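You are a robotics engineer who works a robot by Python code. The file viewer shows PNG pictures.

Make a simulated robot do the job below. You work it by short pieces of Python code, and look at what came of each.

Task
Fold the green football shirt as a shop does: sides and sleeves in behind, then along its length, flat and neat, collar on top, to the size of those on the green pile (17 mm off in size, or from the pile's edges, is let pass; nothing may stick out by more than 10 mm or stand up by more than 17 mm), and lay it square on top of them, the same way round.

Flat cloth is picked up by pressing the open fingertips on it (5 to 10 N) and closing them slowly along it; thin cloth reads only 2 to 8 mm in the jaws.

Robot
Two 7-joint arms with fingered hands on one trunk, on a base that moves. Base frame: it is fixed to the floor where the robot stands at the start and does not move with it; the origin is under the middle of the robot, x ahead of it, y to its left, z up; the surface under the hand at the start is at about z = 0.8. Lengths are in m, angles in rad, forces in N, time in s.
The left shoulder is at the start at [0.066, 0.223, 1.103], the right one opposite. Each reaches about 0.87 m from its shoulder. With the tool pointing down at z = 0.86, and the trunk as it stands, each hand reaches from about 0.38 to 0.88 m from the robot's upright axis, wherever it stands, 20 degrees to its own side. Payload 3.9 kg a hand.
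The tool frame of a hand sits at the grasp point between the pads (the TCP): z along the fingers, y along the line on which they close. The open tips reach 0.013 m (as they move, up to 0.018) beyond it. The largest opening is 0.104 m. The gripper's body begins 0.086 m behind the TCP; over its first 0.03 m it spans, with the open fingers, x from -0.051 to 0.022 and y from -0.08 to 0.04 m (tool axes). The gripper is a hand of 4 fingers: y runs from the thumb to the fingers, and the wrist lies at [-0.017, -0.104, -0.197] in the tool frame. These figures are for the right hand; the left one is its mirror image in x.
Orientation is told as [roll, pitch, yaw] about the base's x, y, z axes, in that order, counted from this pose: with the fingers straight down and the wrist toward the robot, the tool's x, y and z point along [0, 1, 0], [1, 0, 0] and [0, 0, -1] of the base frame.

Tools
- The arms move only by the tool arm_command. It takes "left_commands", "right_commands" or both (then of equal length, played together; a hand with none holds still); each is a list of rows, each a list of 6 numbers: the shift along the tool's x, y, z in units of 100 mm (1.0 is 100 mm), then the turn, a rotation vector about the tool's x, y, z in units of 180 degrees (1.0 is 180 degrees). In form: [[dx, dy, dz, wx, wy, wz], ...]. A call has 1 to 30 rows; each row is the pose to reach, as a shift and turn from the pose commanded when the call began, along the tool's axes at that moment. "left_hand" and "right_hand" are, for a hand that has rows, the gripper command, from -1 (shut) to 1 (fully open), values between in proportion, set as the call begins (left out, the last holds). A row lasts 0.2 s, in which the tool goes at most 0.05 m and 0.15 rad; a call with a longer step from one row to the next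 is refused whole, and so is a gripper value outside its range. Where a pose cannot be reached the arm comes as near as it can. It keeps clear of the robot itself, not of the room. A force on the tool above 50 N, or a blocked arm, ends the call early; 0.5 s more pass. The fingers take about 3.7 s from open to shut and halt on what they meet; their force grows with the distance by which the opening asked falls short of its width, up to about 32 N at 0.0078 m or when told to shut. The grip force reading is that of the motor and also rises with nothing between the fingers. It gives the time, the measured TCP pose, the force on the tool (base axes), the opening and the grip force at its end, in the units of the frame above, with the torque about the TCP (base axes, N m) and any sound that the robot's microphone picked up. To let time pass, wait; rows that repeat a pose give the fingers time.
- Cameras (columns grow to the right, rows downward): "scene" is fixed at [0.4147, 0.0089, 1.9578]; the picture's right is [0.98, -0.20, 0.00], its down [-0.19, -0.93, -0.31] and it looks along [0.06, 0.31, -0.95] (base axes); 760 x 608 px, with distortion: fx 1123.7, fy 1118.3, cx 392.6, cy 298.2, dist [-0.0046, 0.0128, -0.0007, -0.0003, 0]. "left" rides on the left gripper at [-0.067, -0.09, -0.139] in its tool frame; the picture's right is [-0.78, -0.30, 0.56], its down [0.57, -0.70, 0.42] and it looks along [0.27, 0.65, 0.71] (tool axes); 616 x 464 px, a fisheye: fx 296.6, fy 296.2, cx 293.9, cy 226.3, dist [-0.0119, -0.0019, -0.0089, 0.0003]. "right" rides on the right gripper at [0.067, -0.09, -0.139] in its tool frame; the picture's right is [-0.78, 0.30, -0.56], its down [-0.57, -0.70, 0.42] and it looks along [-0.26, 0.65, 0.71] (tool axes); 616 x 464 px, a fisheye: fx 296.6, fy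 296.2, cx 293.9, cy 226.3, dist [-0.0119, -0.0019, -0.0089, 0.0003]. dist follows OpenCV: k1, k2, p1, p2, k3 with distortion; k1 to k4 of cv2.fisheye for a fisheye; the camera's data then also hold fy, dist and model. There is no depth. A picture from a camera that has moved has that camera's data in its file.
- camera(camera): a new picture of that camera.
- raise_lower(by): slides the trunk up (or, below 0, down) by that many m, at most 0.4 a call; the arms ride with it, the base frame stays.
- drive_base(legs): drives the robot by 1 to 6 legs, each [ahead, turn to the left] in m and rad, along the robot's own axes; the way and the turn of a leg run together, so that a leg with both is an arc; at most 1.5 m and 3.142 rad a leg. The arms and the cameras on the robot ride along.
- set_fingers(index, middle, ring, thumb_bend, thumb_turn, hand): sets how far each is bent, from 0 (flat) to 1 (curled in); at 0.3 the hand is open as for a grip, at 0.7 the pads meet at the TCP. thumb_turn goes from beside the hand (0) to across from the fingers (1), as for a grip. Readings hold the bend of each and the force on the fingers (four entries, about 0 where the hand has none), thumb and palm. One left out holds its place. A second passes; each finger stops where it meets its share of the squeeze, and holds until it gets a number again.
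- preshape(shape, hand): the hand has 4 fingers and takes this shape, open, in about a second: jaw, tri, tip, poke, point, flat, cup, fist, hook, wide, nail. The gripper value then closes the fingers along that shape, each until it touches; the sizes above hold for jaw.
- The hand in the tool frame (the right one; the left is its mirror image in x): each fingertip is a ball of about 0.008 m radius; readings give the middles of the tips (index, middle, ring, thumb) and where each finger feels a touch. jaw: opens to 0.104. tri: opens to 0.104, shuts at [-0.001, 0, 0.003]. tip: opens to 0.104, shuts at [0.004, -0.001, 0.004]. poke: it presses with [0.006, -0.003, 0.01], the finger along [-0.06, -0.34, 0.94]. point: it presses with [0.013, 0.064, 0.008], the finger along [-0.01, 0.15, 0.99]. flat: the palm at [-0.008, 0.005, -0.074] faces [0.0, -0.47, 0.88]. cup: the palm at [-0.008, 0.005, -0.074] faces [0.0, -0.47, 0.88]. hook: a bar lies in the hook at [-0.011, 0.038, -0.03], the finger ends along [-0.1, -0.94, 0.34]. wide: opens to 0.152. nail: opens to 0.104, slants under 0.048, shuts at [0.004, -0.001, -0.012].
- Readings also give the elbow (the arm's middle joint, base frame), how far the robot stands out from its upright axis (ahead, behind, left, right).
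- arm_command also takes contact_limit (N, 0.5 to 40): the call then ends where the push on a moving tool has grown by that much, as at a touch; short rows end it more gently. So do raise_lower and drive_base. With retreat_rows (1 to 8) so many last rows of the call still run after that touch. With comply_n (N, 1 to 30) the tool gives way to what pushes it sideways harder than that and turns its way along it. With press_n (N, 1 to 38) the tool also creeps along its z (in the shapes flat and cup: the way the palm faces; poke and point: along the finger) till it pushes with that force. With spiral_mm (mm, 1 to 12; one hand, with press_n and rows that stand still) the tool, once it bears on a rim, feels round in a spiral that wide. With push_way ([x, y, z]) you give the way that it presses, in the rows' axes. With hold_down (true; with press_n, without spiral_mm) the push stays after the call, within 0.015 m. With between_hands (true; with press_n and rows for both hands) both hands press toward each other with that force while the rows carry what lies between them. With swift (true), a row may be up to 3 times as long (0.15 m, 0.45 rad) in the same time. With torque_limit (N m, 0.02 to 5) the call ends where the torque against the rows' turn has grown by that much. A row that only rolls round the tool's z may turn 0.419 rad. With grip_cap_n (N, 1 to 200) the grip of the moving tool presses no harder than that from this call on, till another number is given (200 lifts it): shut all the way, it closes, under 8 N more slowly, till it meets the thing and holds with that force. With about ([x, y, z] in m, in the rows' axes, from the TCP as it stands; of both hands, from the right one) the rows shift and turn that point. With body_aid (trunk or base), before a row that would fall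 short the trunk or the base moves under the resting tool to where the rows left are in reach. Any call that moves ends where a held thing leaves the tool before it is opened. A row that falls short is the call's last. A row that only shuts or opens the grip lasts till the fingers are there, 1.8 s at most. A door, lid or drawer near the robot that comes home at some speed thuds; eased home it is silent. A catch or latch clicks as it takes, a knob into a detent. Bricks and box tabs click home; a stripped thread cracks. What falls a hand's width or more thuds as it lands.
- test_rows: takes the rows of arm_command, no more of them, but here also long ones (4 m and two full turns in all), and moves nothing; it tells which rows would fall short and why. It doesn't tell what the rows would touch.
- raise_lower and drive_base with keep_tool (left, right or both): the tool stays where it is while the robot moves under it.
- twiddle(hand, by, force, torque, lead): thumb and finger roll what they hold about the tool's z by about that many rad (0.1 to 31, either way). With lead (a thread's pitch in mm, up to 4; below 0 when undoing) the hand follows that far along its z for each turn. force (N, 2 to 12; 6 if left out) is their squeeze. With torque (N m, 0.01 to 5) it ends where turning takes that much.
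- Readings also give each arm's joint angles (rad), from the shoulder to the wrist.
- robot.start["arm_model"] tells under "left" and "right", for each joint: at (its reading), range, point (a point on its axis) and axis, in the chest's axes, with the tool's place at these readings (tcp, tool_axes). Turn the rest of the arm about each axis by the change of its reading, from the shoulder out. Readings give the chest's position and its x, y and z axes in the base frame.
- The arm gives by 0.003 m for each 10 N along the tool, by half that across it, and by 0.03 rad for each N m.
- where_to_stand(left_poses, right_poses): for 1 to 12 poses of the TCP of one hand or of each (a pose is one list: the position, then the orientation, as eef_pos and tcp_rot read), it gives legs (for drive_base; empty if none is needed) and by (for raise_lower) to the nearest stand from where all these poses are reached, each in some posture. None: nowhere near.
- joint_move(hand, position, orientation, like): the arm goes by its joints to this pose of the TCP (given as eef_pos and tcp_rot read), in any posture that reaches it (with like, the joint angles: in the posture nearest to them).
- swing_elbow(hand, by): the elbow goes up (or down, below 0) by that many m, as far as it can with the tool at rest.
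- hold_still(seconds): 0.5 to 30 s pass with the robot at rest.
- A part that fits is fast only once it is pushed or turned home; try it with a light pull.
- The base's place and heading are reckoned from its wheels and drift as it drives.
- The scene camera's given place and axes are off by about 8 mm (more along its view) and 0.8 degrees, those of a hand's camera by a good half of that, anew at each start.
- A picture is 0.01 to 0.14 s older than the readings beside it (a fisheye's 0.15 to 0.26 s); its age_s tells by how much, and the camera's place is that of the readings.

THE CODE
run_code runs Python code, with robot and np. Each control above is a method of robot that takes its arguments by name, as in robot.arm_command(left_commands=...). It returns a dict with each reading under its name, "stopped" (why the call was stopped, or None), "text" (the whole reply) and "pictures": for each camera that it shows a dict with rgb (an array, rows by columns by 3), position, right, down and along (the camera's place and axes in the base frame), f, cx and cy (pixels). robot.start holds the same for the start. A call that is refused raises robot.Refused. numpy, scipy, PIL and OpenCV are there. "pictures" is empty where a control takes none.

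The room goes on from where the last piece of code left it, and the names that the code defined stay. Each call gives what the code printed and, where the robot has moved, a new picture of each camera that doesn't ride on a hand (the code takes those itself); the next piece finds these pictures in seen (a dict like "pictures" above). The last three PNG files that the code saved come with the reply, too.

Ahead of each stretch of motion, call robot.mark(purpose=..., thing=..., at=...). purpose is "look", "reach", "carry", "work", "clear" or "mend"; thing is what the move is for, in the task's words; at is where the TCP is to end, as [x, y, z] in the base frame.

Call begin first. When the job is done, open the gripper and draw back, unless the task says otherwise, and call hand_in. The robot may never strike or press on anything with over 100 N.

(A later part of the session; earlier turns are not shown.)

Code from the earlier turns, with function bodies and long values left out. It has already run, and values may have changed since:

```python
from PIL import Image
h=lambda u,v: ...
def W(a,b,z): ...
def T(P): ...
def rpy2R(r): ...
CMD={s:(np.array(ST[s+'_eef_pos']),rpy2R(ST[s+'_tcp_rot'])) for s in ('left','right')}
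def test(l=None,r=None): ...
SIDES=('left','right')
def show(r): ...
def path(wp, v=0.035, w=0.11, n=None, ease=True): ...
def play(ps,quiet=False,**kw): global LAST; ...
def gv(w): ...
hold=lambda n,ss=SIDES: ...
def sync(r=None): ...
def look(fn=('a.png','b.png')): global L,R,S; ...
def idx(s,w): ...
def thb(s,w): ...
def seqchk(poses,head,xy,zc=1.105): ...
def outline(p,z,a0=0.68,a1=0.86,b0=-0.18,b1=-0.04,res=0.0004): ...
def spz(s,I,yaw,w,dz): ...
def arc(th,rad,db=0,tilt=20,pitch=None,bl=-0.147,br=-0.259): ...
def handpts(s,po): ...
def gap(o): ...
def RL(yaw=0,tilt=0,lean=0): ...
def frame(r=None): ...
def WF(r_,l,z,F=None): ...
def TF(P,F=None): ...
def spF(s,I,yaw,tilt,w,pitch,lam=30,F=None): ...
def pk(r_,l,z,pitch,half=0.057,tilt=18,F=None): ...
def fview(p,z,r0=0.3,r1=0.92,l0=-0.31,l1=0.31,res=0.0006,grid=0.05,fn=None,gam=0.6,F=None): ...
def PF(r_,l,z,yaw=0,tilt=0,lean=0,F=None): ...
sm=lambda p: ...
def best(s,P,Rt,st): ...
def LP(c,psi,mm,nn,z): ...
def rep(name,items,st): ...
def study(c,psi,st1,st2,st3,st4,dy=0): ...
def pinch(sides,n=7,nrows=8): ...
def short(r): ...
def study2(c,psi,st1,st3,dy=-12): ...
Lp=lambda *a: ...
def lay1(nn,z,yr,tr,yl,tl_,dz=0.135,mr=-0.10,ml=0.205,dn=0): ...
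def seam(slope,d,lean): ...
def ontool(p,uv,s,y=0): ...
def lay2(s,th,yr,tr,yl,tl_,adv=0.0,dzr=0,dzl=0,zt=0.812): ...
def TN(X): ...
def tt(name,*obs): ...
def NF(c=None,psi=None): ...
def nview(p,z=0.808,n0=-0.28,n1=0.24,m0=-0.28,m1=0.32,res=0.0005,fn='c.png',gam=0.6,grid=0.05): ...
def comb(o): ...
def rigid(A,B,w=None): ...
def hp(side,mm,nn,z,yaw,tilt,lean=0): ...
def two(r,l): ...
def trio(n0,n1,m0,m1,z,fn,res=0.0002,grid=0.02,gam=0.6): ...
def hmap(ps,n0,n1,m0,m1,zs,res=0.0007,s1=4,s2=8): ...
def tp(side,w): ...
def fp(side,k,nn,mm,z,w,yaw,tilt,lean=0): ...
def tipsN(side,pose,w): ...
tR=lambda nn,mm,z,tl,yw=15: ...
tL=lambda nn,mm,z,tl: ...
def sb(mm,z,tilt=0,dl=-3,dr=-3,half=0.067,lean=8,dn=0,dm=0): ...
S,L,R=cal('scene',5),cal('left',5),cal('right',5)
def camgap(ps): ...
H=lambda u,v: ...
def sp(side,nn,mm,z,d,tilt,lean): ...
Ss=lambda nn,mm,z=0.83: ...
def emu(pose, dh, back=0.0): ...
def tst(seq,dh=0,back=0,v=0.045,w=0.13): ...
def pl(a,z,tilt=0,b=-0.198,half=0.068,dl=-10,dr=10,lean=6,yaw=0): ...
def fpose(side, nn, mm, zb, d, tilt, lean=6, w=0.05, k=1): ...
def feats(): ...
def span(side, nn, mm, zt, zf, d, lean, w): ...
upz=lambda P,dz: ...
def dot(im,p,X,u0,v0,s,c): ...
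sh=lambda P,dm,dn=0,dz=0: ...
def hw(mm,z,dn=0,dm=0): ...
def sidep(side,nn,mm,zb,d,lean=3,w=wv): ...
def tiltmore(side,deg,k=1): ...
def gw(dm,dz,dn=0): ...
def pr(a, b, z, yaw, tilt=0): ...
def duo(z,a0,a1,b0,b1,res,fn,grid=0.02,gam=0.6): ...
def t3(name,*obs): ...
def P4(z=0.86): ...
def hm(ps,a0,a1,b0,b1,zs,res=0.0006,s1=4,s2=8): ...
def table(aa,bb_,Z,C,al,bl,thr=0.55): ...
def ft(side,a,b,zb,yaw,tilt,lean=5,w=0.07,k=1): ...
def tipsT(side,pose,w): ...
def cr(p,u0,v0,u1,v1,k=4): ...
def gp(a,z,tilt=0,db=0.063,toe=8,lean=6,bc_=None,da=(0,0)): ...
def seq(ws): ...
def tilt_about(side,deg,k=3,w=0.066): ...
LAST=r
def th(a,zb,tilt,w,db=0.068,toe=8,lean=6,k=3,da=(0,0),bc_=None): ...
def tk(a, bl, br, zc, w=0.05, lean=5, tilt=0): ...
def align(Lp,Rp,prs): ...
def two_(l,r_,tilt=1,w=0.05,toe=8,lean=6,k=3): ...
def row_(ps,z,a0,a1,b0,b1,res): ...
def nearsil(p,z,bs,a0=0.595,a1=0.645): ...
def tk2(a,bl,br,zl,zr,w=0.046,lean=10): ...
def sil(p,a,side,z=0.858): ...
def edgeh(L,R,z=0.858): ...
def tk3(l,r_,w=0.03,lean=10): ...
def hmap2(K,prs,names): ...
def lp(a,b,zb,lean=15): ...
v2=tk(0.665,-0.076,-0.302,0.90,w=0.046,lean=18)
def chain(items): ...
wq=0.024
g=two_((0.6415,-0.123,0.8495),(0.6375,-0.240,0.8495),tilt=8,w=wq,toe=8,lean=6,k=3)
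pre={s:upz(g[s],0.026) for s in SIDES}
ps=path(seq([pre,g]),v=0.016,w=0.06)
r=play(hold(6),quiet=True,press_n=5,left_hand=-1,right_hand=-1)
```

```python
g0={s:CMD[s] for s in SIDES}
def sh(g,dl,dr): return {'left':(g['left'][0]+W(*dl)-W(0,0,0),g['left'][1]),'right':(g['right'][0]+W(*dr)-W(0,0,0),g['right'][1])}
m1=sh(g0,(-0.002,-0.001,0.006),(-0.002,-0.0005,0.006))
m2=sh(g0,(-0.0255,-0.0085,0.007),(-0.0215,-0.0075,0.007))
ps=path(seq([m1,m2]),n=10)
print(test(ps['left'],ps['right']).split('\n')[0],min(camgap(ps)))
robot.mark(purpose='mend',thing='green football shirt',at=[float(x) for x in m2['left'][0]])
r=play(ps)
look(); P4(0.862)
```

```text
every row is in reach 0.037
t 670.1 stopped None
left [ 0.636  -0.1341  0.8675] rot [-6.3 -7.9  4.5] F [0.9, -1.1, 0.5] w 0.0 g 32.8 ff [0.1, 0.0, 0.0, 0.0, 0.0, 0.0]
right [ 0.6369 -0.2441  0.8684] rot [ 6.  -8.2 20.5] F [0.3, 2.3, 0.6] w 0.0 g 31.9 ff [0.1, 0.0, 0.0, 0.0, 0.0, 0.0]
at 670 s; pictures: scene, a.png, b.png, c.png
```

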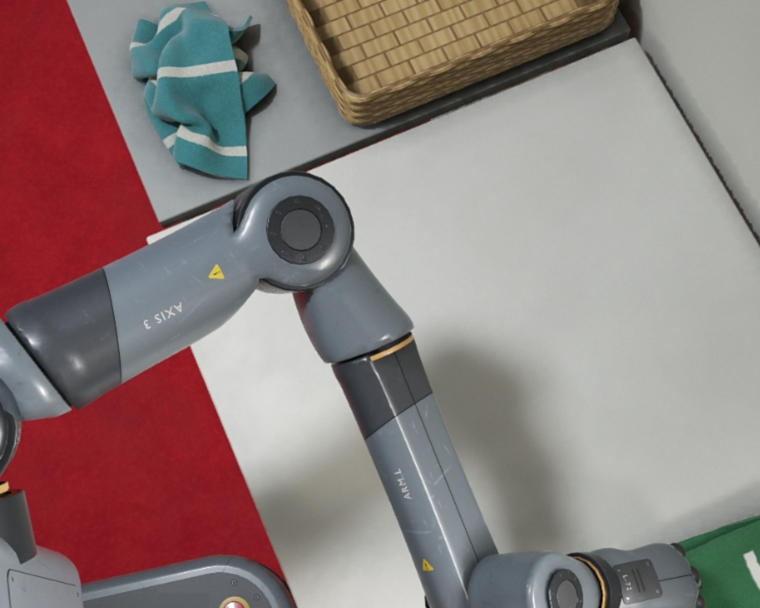

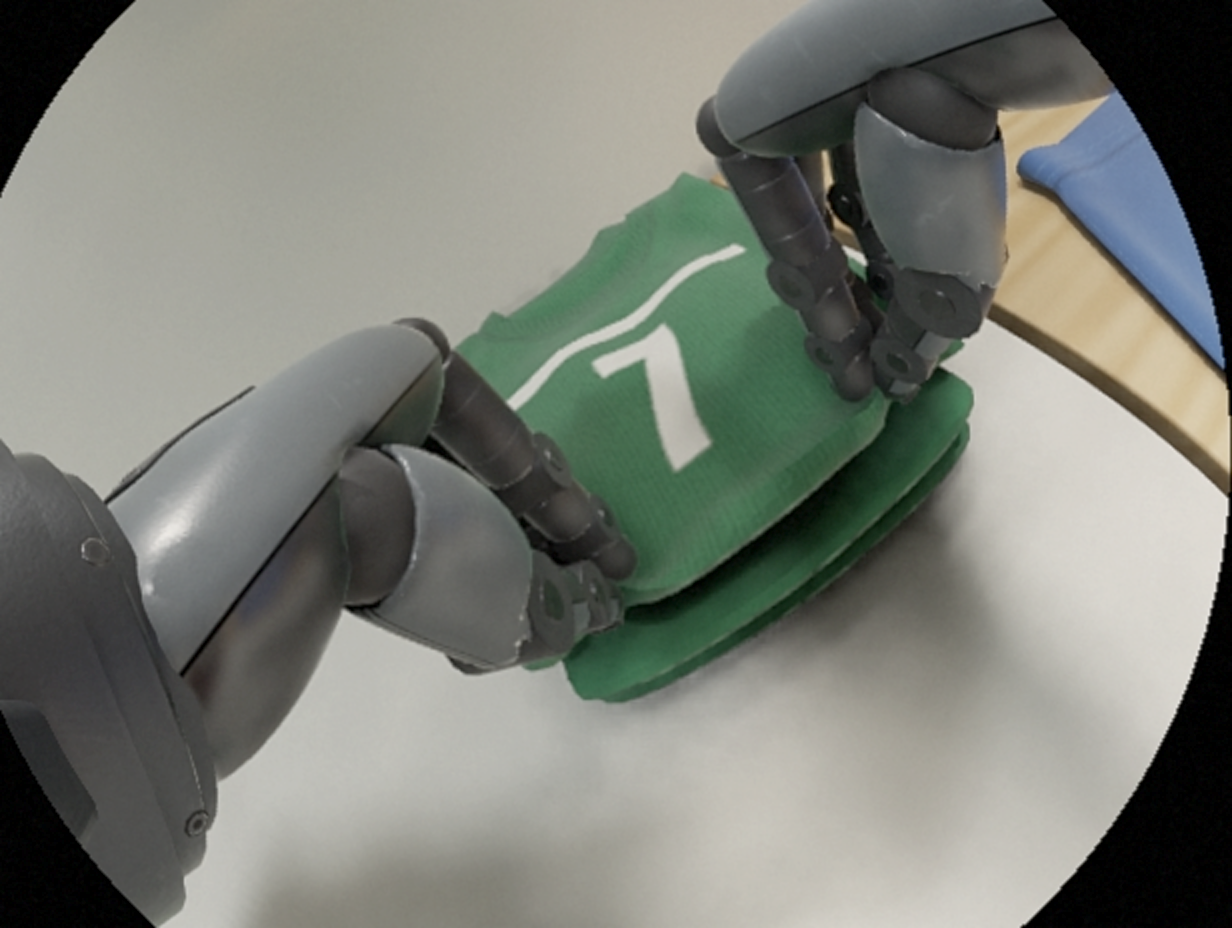

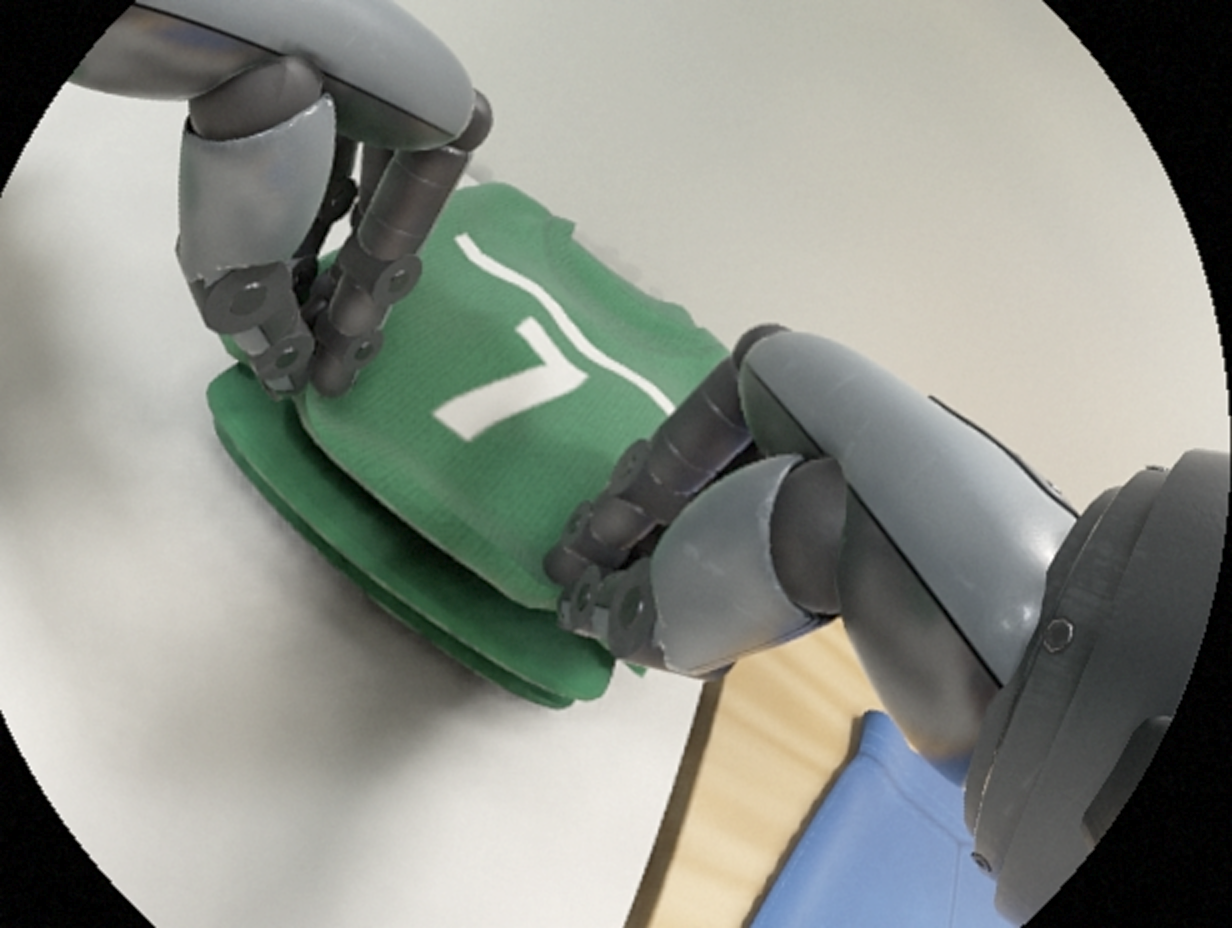

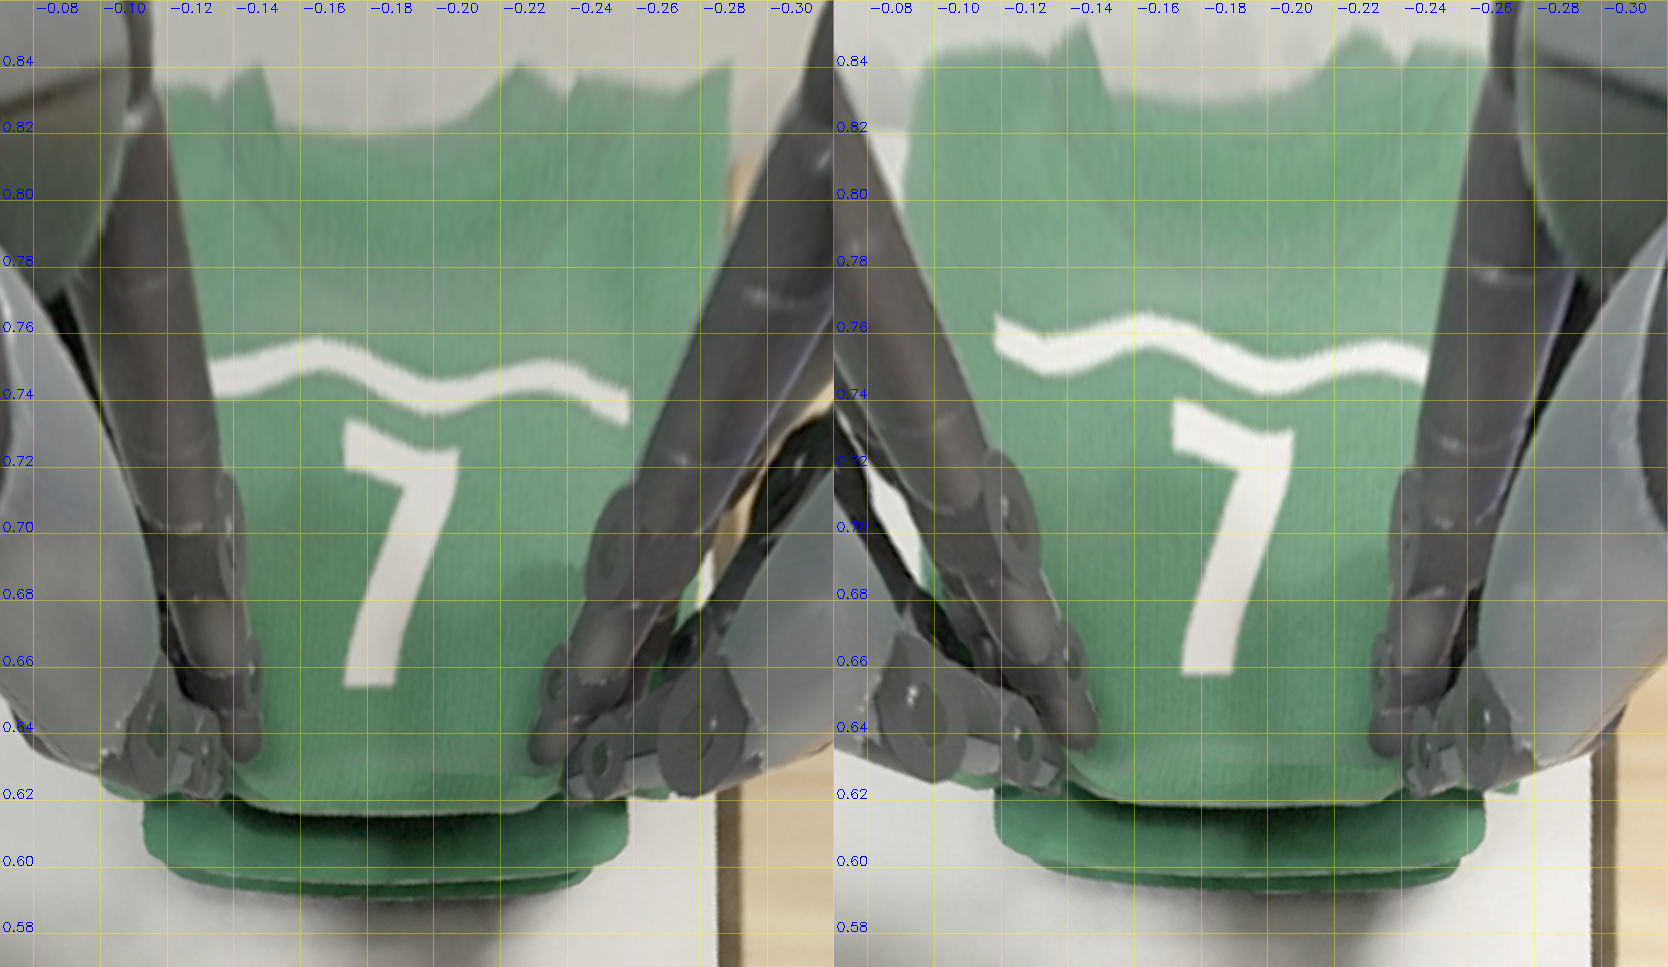

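```python
print(T(L['position']),T(R['position']))
t3('tipL',(L,h(493,312)),(R,h(573,221)))
t3('tipR',(L,h(610,225)),(R,h(677,304)))
t3('7tl',(L,h(593,362)),(R,h(531,317)))
t3('7tr',(L,h(668,324)),(R,h(588,377)))
t3('7bl',(L,h(676,471)),(R,h(434,413)))
Image.fromarray(np.hstack([cr(L,215,70,395,200,5),cr(R,205,75,385,205,5)])).save('c.png')
```

```text
[ 0.52345247 -0.17014445  1.00149921] [ 0.52364885 -0.20594876  1.00150476]
tipL [ 0.8156 -0.1503  0.8752] [0.0027 0.0027]
tipR [ 0.7703 -0.2192  0.8938] [0.0018 0.0018]
7tl [ 0.726  -0.1744  0.8689] [0.0017 0.0017]
7tr [ 0.7192 -0.2078  0.8667] [0.002 0.002]
7bl [ 0.661  -0.1736  0.8573] [0.0017 0.0017]
at 670 s; pictures: c.png
```

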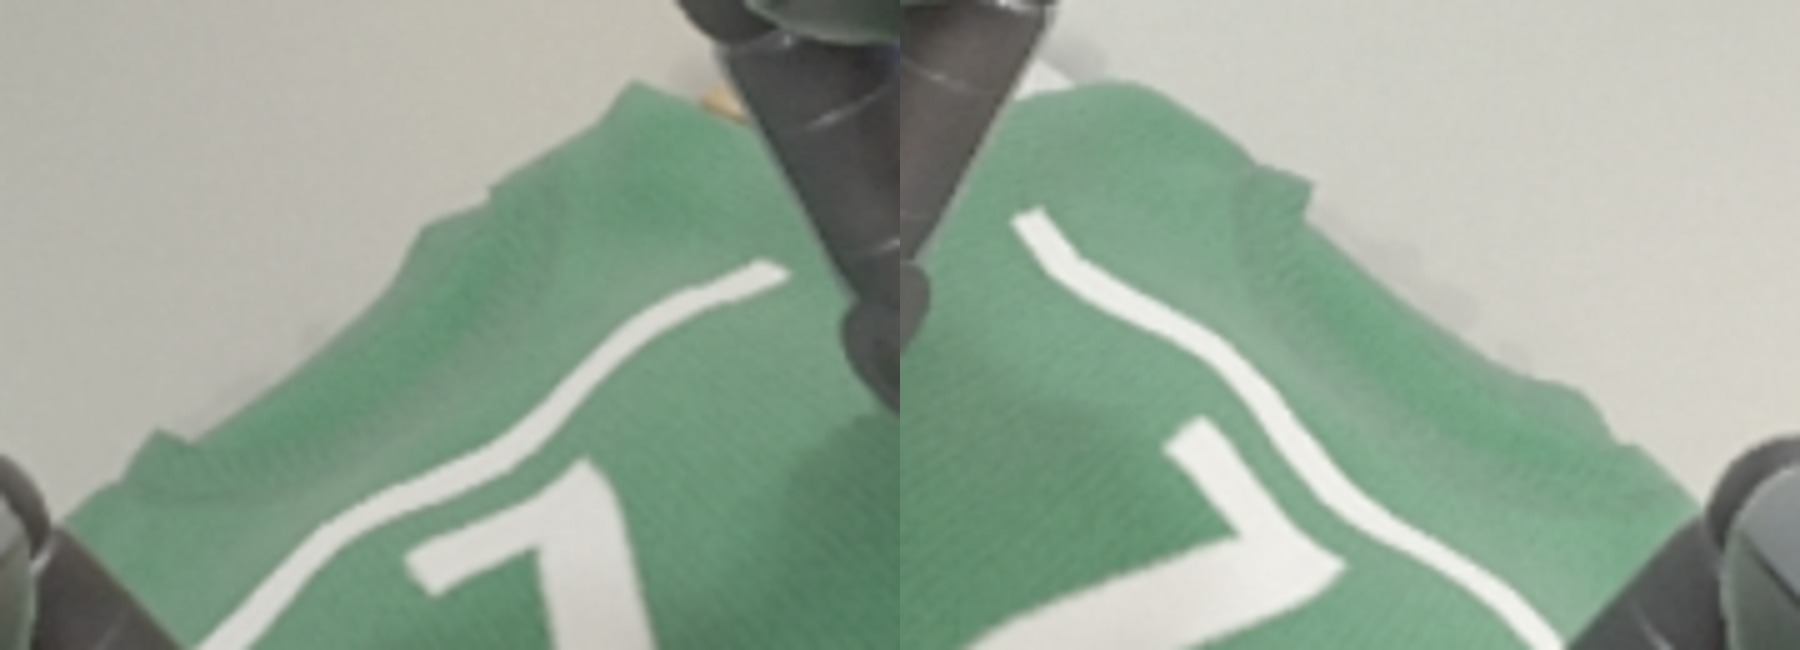

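```python
g1={s:CMD[s] for s in SIDES}
o1=sh(g1,(-0.008,0.001,0.001),(-0.008,-0.001,0.001))
ps=chain([([o1],dict(n=6))])
print({s:T(v2[s][0]).round(3) for s in SIDES})
robot.mark(purpose='clear',thing='green football shirt',at=[float(x) for x in v2['left'][0]])
r=play(ps,left_hand=gv(0.026),right_hand=gv(0.026))
o2=sh(o1,(-0.002,0.002,0.03),(-0.002,-0.002,0.03))
ps=path(seq([o2,v2]),v=0.022,w=0.07)
print(len(ps['left']),test(ps['left'],ps['right']).split('\n')[0],min(camgap(ps)))
r=play(ps)
look(); P4(0.858); edgeh(L,R)
print(T(L['position']),T(R['position']))
```

```text
{'left': array([ 0.696, -0.07 ,  0.903]), 'right': array([ 0.696, -0.308,  0.903])}
t 672.3 stopped None
left [ 0.6277 -0.1324  0.8685] rot [-6.3 -7.9  4.5] F [0.1, 0.1, 0.1] w 0.0276 g 0.1 ff [0.0, 0.1, 0.0, 0.0, 0.0, 0.1]
right [ 0.6286 -0.2445  0.8692] rot [ 5.9 -8.1 20.5] F [0.4, 0.1, 0.0] w 0.0274 g 0.0 ff [0.1, 0.1, 0.0, 0.1, 0.0, 0.0]
9 every row is in reach 0.039
t 675.0 stopped None
left [ 0.697  -0.0697  0.8989] rot [-18.2   0.1  21. ] F [-0.1, 0.0, -0.1] w 0.0276 g 0.1 ff [0.0, 0.1, 0.0, 0.0, 0.0, 0.0]
right [ 0.6959 -0.3082  0.899 ] rot [17.8 -0.1  3.9] F [-0.3, 0.1, -0.3] w 0.0274 g 0.0 ff [0.1, 0.0, 0.0, 0.1, 0.1, 0.1]
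0.64 L -0.0948 R -0.2824 w 0.1876 [[np.float64(0.867), np.float64(0.875)], [np.float64(0.862), np.float64(0.87)]]
0.66 L -0.0926 R -0.2826 w 0.1900 [[np.float64(0.863), np.float64(0.871)], [np.float64(0.866), np.float64(0.873)]]
0.68 L -0.0890 R -0.2838 w 0.1948 [[np.float64(0.865), np.float64(0.873)], [np.float64(0.867), np.float64(0.875)]]
0.70 L -0.0892 R -0.2842 w 0.1950 [[np.float64(0.868), np.float64(0.876)], [np.float64(0.867), np.float64(0.875)]]
0.72 L -0.0914 R -0.2856 w 0.1942 [[np.float64(0.869), np.float64(0.876)], [np.float64(0.866), np.float64(0.874)]]
0.74 L -0.0936 R -0.2846 w 0.1910 [[np.float64(0.871), np.float64(0.878)], [np.float64(0.868), np.float64(0.876)]]
0.76 L -0.0966 R -0.2854 w 0.1888 [[np.float64(0.875), np.float64(0.882)], [np.float64(0.869), np.float64(0.876)]]
0.78 L -0.0978 R -0.2838 w 0.1860 [[np.float64(0.876), np.float64(0.884)], [np.float64(0.871), np.float64(0.879)]]
0.80 L -0.0990 R -0.2846 w 0.1856 [[np.float64(0.876), np.float64(0.884)], [np.float64(0.872), np.float64(0.88)]]
[ 0.61490029 -0.10196845  1.05424091] [ 0.61321404 -0.27313838  1.05394874]
at 675 s; pictures: scene, a.png, b.png, c.png
```

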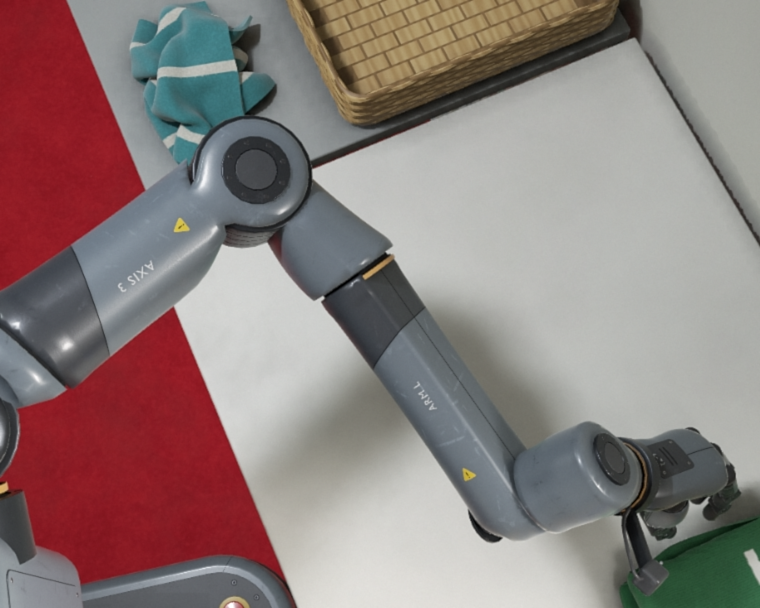

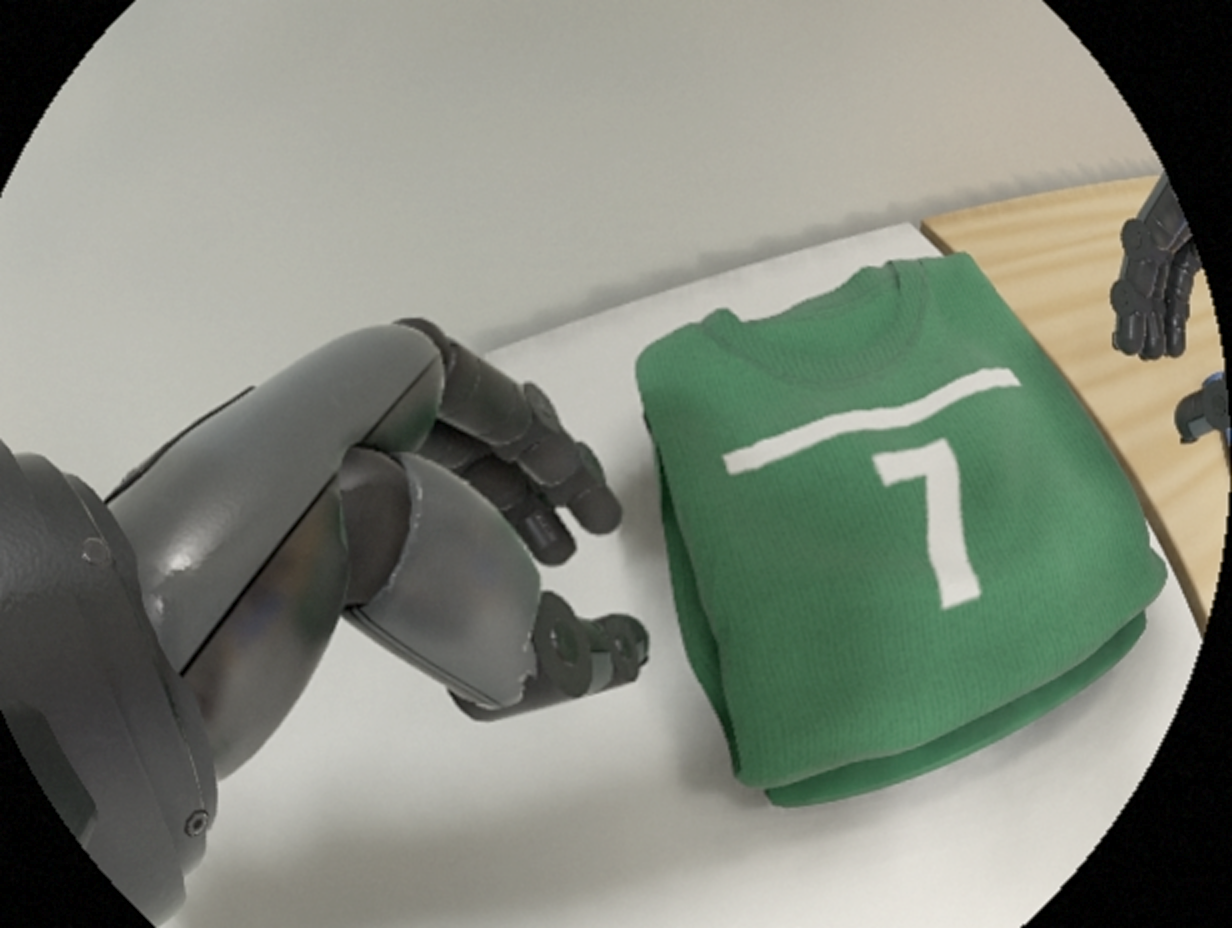

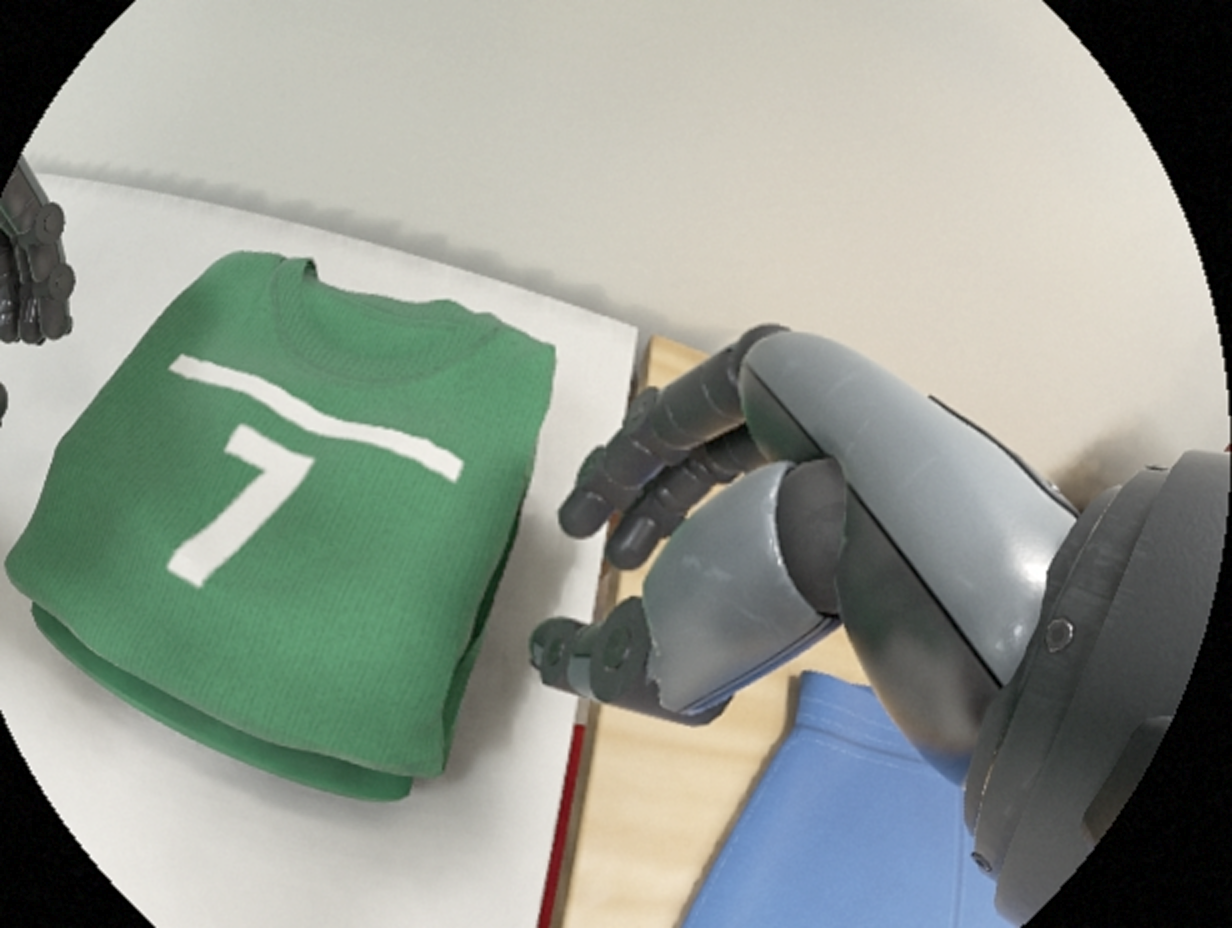

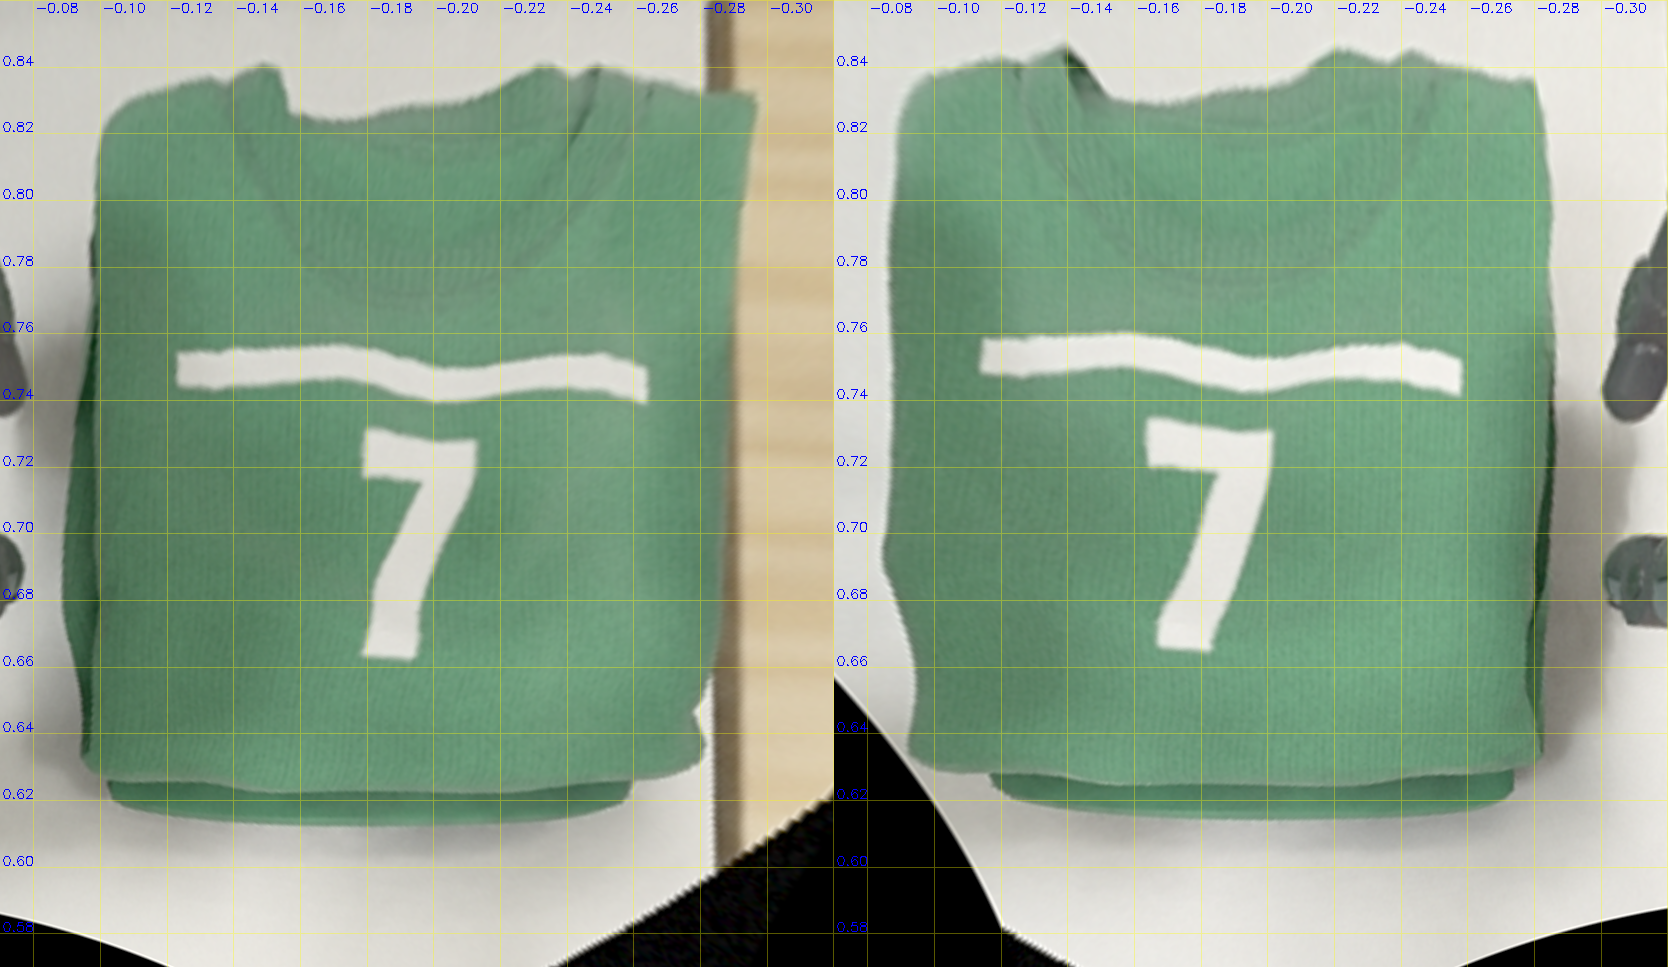

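```python
Image.fromarray(np.vstack([cr(L,310,115,510,205,8),cr(R,95,115,295,205,8)])).save('a.png')
prs=[(h(723,457),h(182,353)),(h(731,475),h(168,368)),(h(1010,368),h(463,462)),(h(1021,384),h(456,483)),(h(874,458),h(241,424)),(h(946,439),h(313,458)),(h(943,610),h(166,568)),(h(981,597),h(201,588))]
aa,bb_,Z,C=hmap2((L,R),prs,'sLt sLb sRt sRb 7tl 7tr 7bl 7br')
table(aa,bb_,Z,C,np.arange(0.83,0.62,-0.01),np.arange(-0.10,-0.285,-0.01))
```

```text
[-0.0005  0.0098  0.0048] [ 1.03  0.37 -0.78 -1.19  0.38  0.28 -0.15  0.07 -0.02  0.05  0.96]
sLt [ 0.748  -0.1223  0.8664] [0.0005 0.0005]
sLb [ 0.7374 -0.1225  0.8682] [0.0002 0.0002]
sRt [ 0.7435 -0.2581  0.8658] [0.0004 0.0004]
sRb [ 0.7343 -0.2583  0.8648] [0.0006 0.0006]
7tl [ 0.7208 -0.1737  0.8743] [0.0002 0.0002]
7tr [ 0.7196 -0.2057  0.8713] [0.0001 0.0001]
7bl [ 0.6599 -0.1736  0.8703] [0.0001 0.0001]
7br [ 0.6589 -0.1888  0.8693] [0. 0.]
  b    -100 -110 -120 -130 -140 -150 -160 -170 -180 -190 -200 -210 -220 -230 -240 -250 -260 -270 -280
 0.830   80   70   70   70   68   69   66   64   60   60   61   65   68   70   64   70   70    .    .
 0.820   68   70   70   70   68   68   65   65   61   61   61   64   68   70   84   70   71    .    .
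 0.810   68   69   71   71   69   68   64   68   62   63   64   64   68   85   86   72   72    .    .
 0.800   68   68   72   71   69    .   68   69   65   67   67   64   68   86   86    .   72    .    .
 0.790   68   68    .    .   69   69    .   74    .    .    .   64   65    .   66    .    .    .   66
 0.780   68   69    .    .    .   68   66   65   64    .    .   64   64   65   66    .    .    .   66
 0.770   68   69    .   65   56   59   65   65   64   64   64   64   64   64   56    .    .    .   66
 0.760   68    .   67   66   66   66   66   70   71   68   65   64   64   64   60   68   65    .   65
 0.750   66    .   67   67   67   67   67   73   72   70   68   64   64   64   68   69   65    .   64
 0.740   64    .   67   67   67   67   68   74   72   70   68   65   65   65   69   68   65    .   64
 0.730   63    .   67   67   67   69   71   74   73   71   69   69   66   67   71   68   65    .   63
 0.720   63    .    .   68   68   69   72   74   74   71   69   70   72   72   71   68   65    .   63
 0.710    .    .    .    .   84    .    .   73   73   69   69   70   72   83    .    .    .    .   64
 0.700    .    .    .    .    .    .   69   73   67   69   67   69    .    .   66    .    .    .   65
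 0.690    .    .    .    .    .    .    .   69   66   67   66   69    .    .    .    .    .    .   66
 0.680    .    .    .    .    .    .    .   70   67   66   65   69   69    .   70    .    .    .   66
 0.670    .    .    .    .    .    .    .   71   70    .   66   68   70    .    .   69   69    .   67
 0.660   57    .    .    .    .    .    .   71   71   70   68   70   70    .    .    .    .    .   67
 0.650   57    .    .    .    .    .    .   71   71   70    .    .    .    .    .    .    .    .   66
 0.640    .    .   50   58   64   63   63   63   63   64   64   65   66   57   54   53   50    .    .
 0.630    .    .   50   58   60   63   54   51   52   52   65   65   54   51   54   53   50    .    .
at 675 s; pictures: a.png
```

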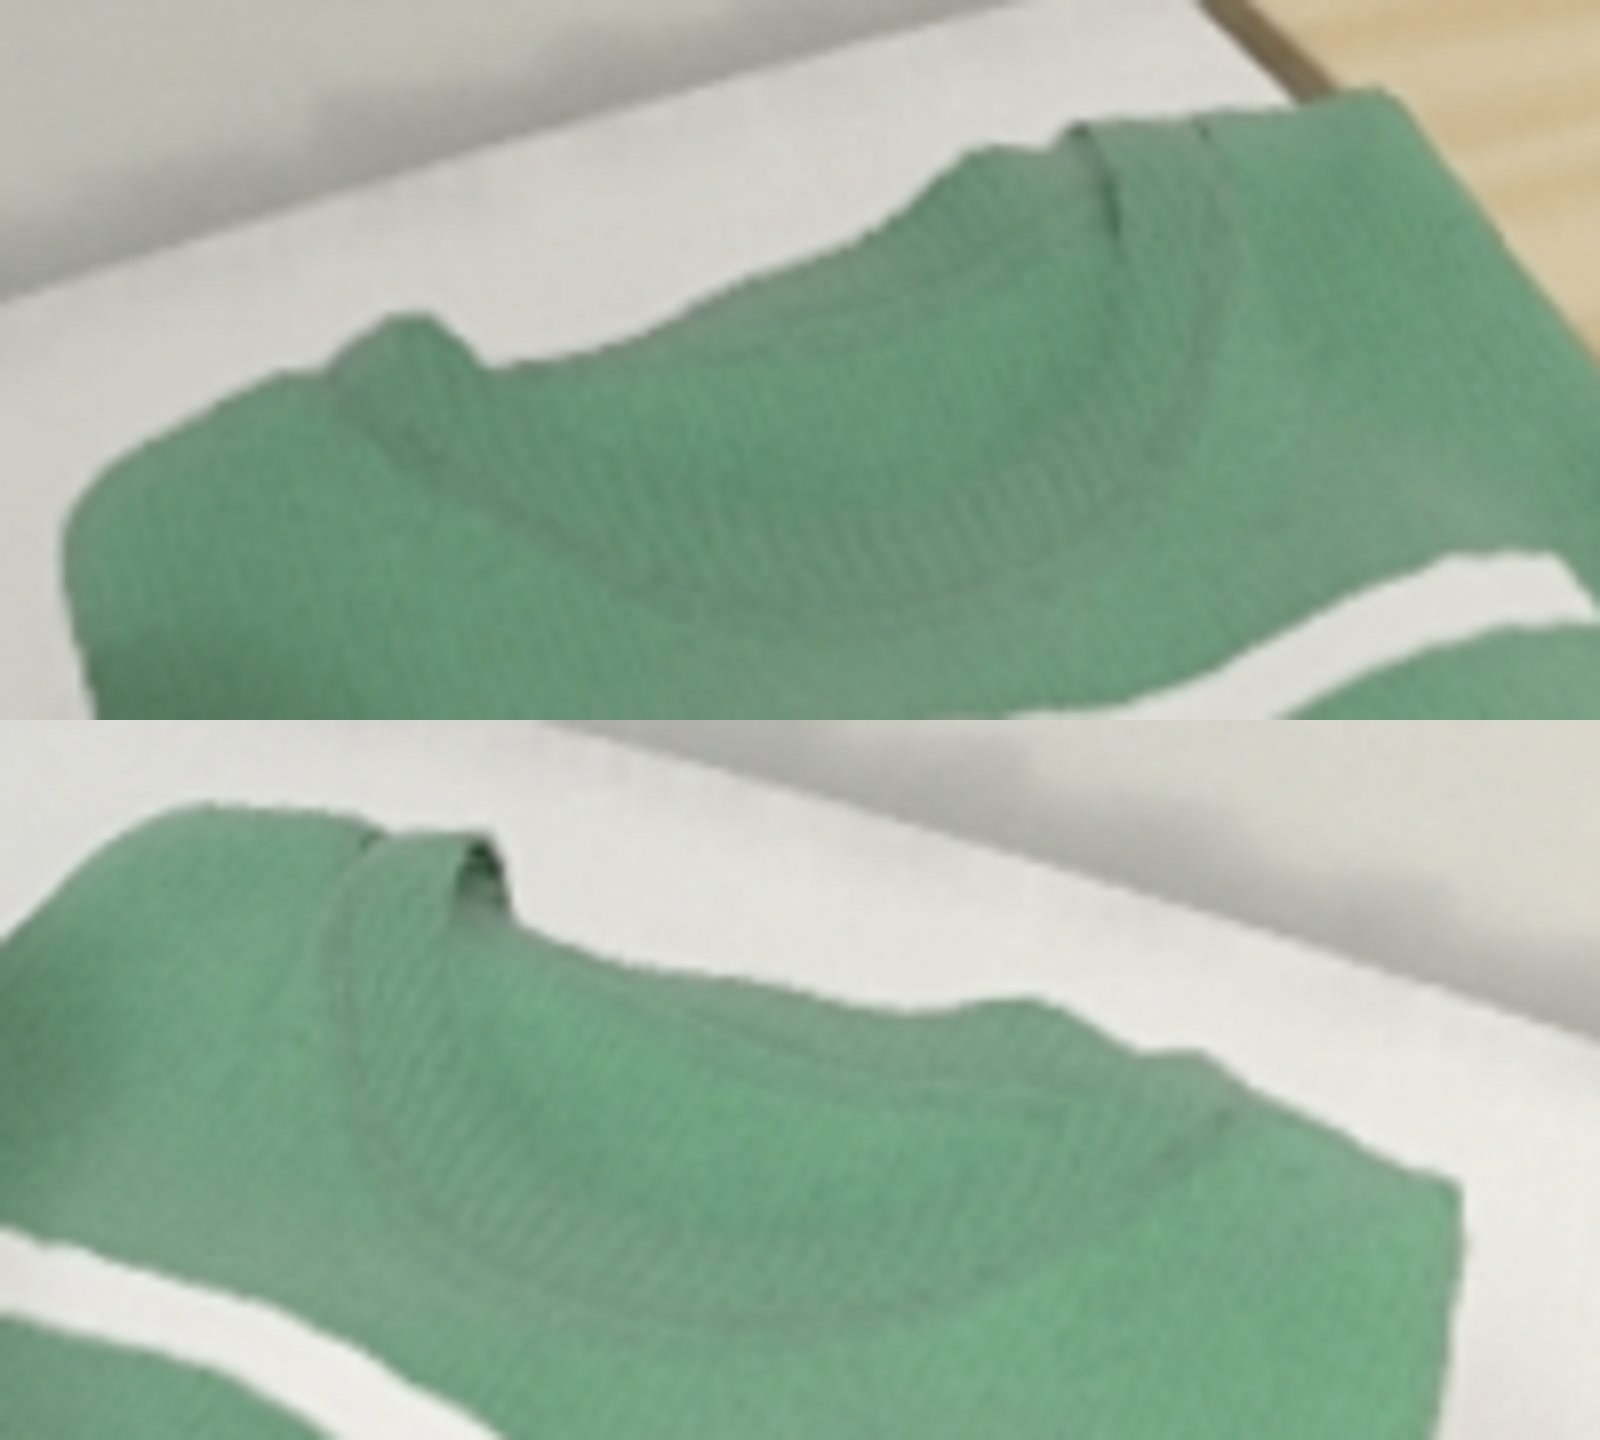

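```python
R2=align(L,R,prs)
cl=lambda u,v:(310+(u+0.5)/8-0.5,115+(v+0.5)/8-0.5); cr_=lambda u,v:(95+(u+0.5)/8-0.5,115+(v-720+0.5)/8-0.5)
for n,l,r_ in (('tipL',(425,315),(487,835)),('seamL',(325,372),(380,835)),('backR',(985,148),(1025,1000)),('tipR',(1078,124),(1192,1052)),('seamR',(1198,117),(1245,1098)),('shR',(1378,90),(1460,1185))):
    t3(n+' raw',(L,cl(*l)),(R,cr_(*r_))); t3(n+' al ',(L,cl(*l)),(R2,cr_(*r_)))
```

```text
[-0.0005  0.0098  0.0048] [ 1.03  0.37 -0.78 -1.19  0.38  0.28 -0.15  0.07 -0.02  0.05  0.96]
tipL raw [ 0.8267 -0.15    0.8715] [0.002 0.002]
tipL al  [ 0.8241 -0.1496  0.8716] [0.0003 0.0003]
seamL raw [ 0.8231 -0.1361  0.8704] [0.0017 0.0017]
seamL al  [ 0.8204 -0.1358  0.8705] [0. 0.]
backR raw [ 0.8236 -0.2241  0.874 ] [0.0012 0.0012]
backR al  [ 0.8213 -0.2233  0.8739] [0.0004 0.0004]
tipR raw [ 0.8325 -0.2437  0.8662] [0.0014 0.0014]
tipR al  [ 0.8302 -0.2428  0.8661] [0.0003 0.0003]
seamR raw [ 0.8181 -0.2528  0.8746] [0.0011 0.0011]
seamR al  [ 0.816  -0.252   0.8745] [0.0004 0.0004]
shR raw [ 0.814  -0.2793  0.8755] [0.0014 0.0014]
shR al  [ 0.812  -0.2783  0.8753] [0.0001 0.0001]
at 675 s; pictures: none, as the robot has not moved
```

```python
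def tk1(side,a,bt,bi,zc,w,lean=10):
    X=tp('left',w); d=X[0,1]-X[3,1]
    yw=np.degrees(np.arctan2(-X[0,0]+X[3,0],d))
    sg=1 if side=='left' else -1
    return ft(side,a,bt,zc-0.008,sg*yw+np.degrees(np.arctan2(bi-bt,d)),0,lean,w,3)
wl,wr=0.046,0.072
k0={'left':tk1('left',0.655,-0.077,-0.077,0.8535,wl),'right':tk1('right',0.650,-0.299,-0.301,0.856,wr)}
k1={'left':tk1('left',0.655,-0.105,-0.104,0.854,wl),'right':tk1('right',0.650,-0.276,-0.278,0.857,wr)}
old=tk3((0.650,-0.106,0.8538),(0.645,-0.276,0.857),w=0.046)
for s,w_ in (('left',wl),('right',wr)):
    print(s,tipsT(s,k0[s],w_).tolist(),'\n  ',tipsT(s,k1[s],w_).tolist(),'\n old',tipsT(s,old[s],0.046).tolist())
kp={s:upz(k0[s],0.022) for s in SIDES}
ps=chain([([kp,k0],dict(n=9)),([k1],dict(n=7))])
print(test(ps['left'],ps['right']),min(camgap(ps)))
for p in (ps['left'][3],ps['left'][5]): print(tipsT('left',p,wl).tolist())
for p in (ps['right'][3],ps['right'][5]): print(tipsT('right',p,wr).tolist())
```

```text
left [[0.718, -0.077, 0.854], [0.715, -0.057, 0.85], [0.712, -0.036, 0.85], [0.655, -0.077, 0.854]] 
   [[0.718, -0.104, 0.855], [0.715, -0.084, 0.851], [0.711, -0.063, 0.851], [0.655, -0.105, 0.854]] 
 old [[0.713, -0.106, 0.854], [0.71, -0.086, 0.85], [0.707, -0.065, 0.851], [0.65, -0.106, 0.854]]
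right [[0.738, -0.301, 0.857], [0.736, -0.322, 0.852], [0.733, -0.344, 0.852], [0.65, -0.299, 0.856]] 
   [[0.738, -0.278, 0.858], [0.736, -0.299, 0.853], [0.733, -0.321, 0.853], [0.65, -0.276, 0.857]] 
 old [[0.708, -0.276, 0.858], [0.705, -0.296, 0.854], [0.702, -0.317, 0.854], [0.645, -0.276, 0.857]]
every row is in reach
left fingertips at the last pose, as now bent (base frame): [[0.715, 0.052, 0.851], [0.707, 0.07, 0.848], [0.7, 0.089, 0.847], [0.671, 0.044, 0.851]]
right fingertips at the last pose, as now bent (base frame): [[0.759, -0.115, 0.854], [0.76, -0.135, 0.85], [0.762, -0.155, 0.85], [0.717, -0.127, 0.853]] 0.074
[[0.719, -0.077, 0.888], [0.717, -0.057, 0.883], [0.714, -0.036, 0.882], [0.657, -0.077, 0.887]]
[[0.718, -0.077, 0.874], [0.715, -0.057, 0.87], [0.712, -0.036, 0.87], [0.655, -0.077, 0.874]]
[[0.739, -0.301, 0.89], [0.736, -0.322, 0.884], [0.733, -0.344, 0.883], [0.65, -0.299, 0.888]]
[[0.738, -0.301, 0.877], [0.736, -0.322, 0.873], [0.733, -0.344, 0.873], [0.65, -0.299, 0.876]]
at 675 s; pictures: scene
```

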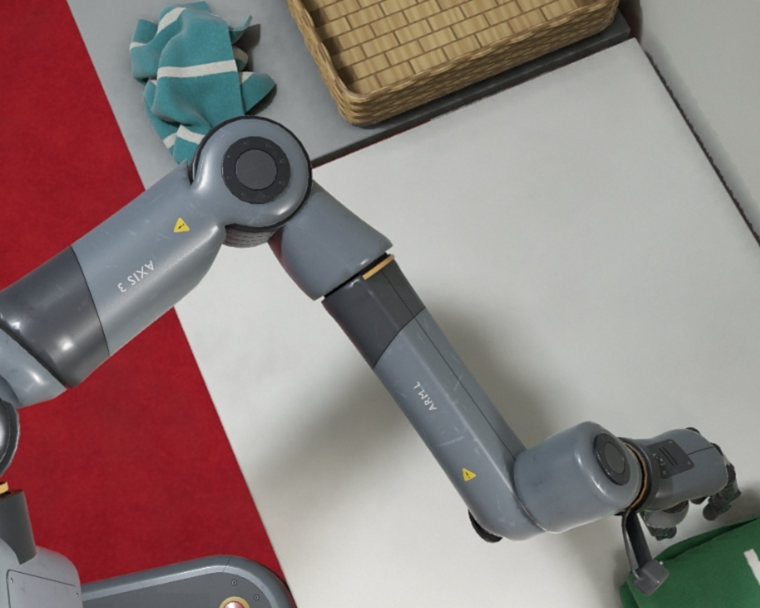

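```python
sync()
ps=chain([([kp,k0],dict(n=9))])
ps2=chain([([kp,k0],dict(n=9)),([k1],dict(n=7))])
print(test(ps2['left'],ps2['right']))
robot.mark(purpose='work',thing='green football shirt',at=[float(x) for x in k1['left'][0]])
r=play(ps,left_hand=gv(wl),right_hand=gv(wr))
def tips_now(r):
    for s in SIDES:
        P=np.array(r[s+'_eef_pos']);Rm=rpy2R(r[s+'_tcp_rot'])
        print(s,[T(P+Rm@np.array(t)).round(4).tolist() for t in r[s+'_fingertips']])
tips_now(r)
look(); P4(0.856)
```

```text
every row is in reach
left fingertips at the last pose, as now bent (base frame): [[0.714, 0.051, 0.855], [0.707, 0.069, 0.851], [0.699, 0.088, 0.851], [0.671, 0.044, 0.854]]
right fingertips at the last pose, as now bent (base frame): [[0.759, -0.114, 0.858], [0.76, -0.134, 0.854], [0.762, -0.154, 0.854], [0.716, -0.127, 0.857]]
t 677.3 stopped None
left [ 0.6855 -0.0719  0.857 ] rot [-9.9  0.1 21. ] F [0.0, 0.2, 0.1] w 0.0449 g 0.1 ff [0.0, 0.1, 0.0, 0.0, 0.1, 0.0]
right [ 0.6933 -0.3061  0.859 ] rot [10.1  0.3  4.4] F [0.0, 0.1, -0.3] w 0.0714 g 0.0 ff [0.0, 0.0, 0.0, 0.0, 0.0, 0.0]
left [[0.7166, -0.0775, 0.8552], [0.7148, -0.0571, 0.851], [0.7108, -0.0363, 0.8503], [0.6544, -0.0755, 0.8538]]
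right [[0.7374, -0.3005, 0.8571], [0.7355, -0.3222, 0.853], [0.7315, -0.3447, 0.8532], [0.6497, -0.3, 0.8567]]
at 677 s; pictures: scene, a.png, b.png, c.png
```

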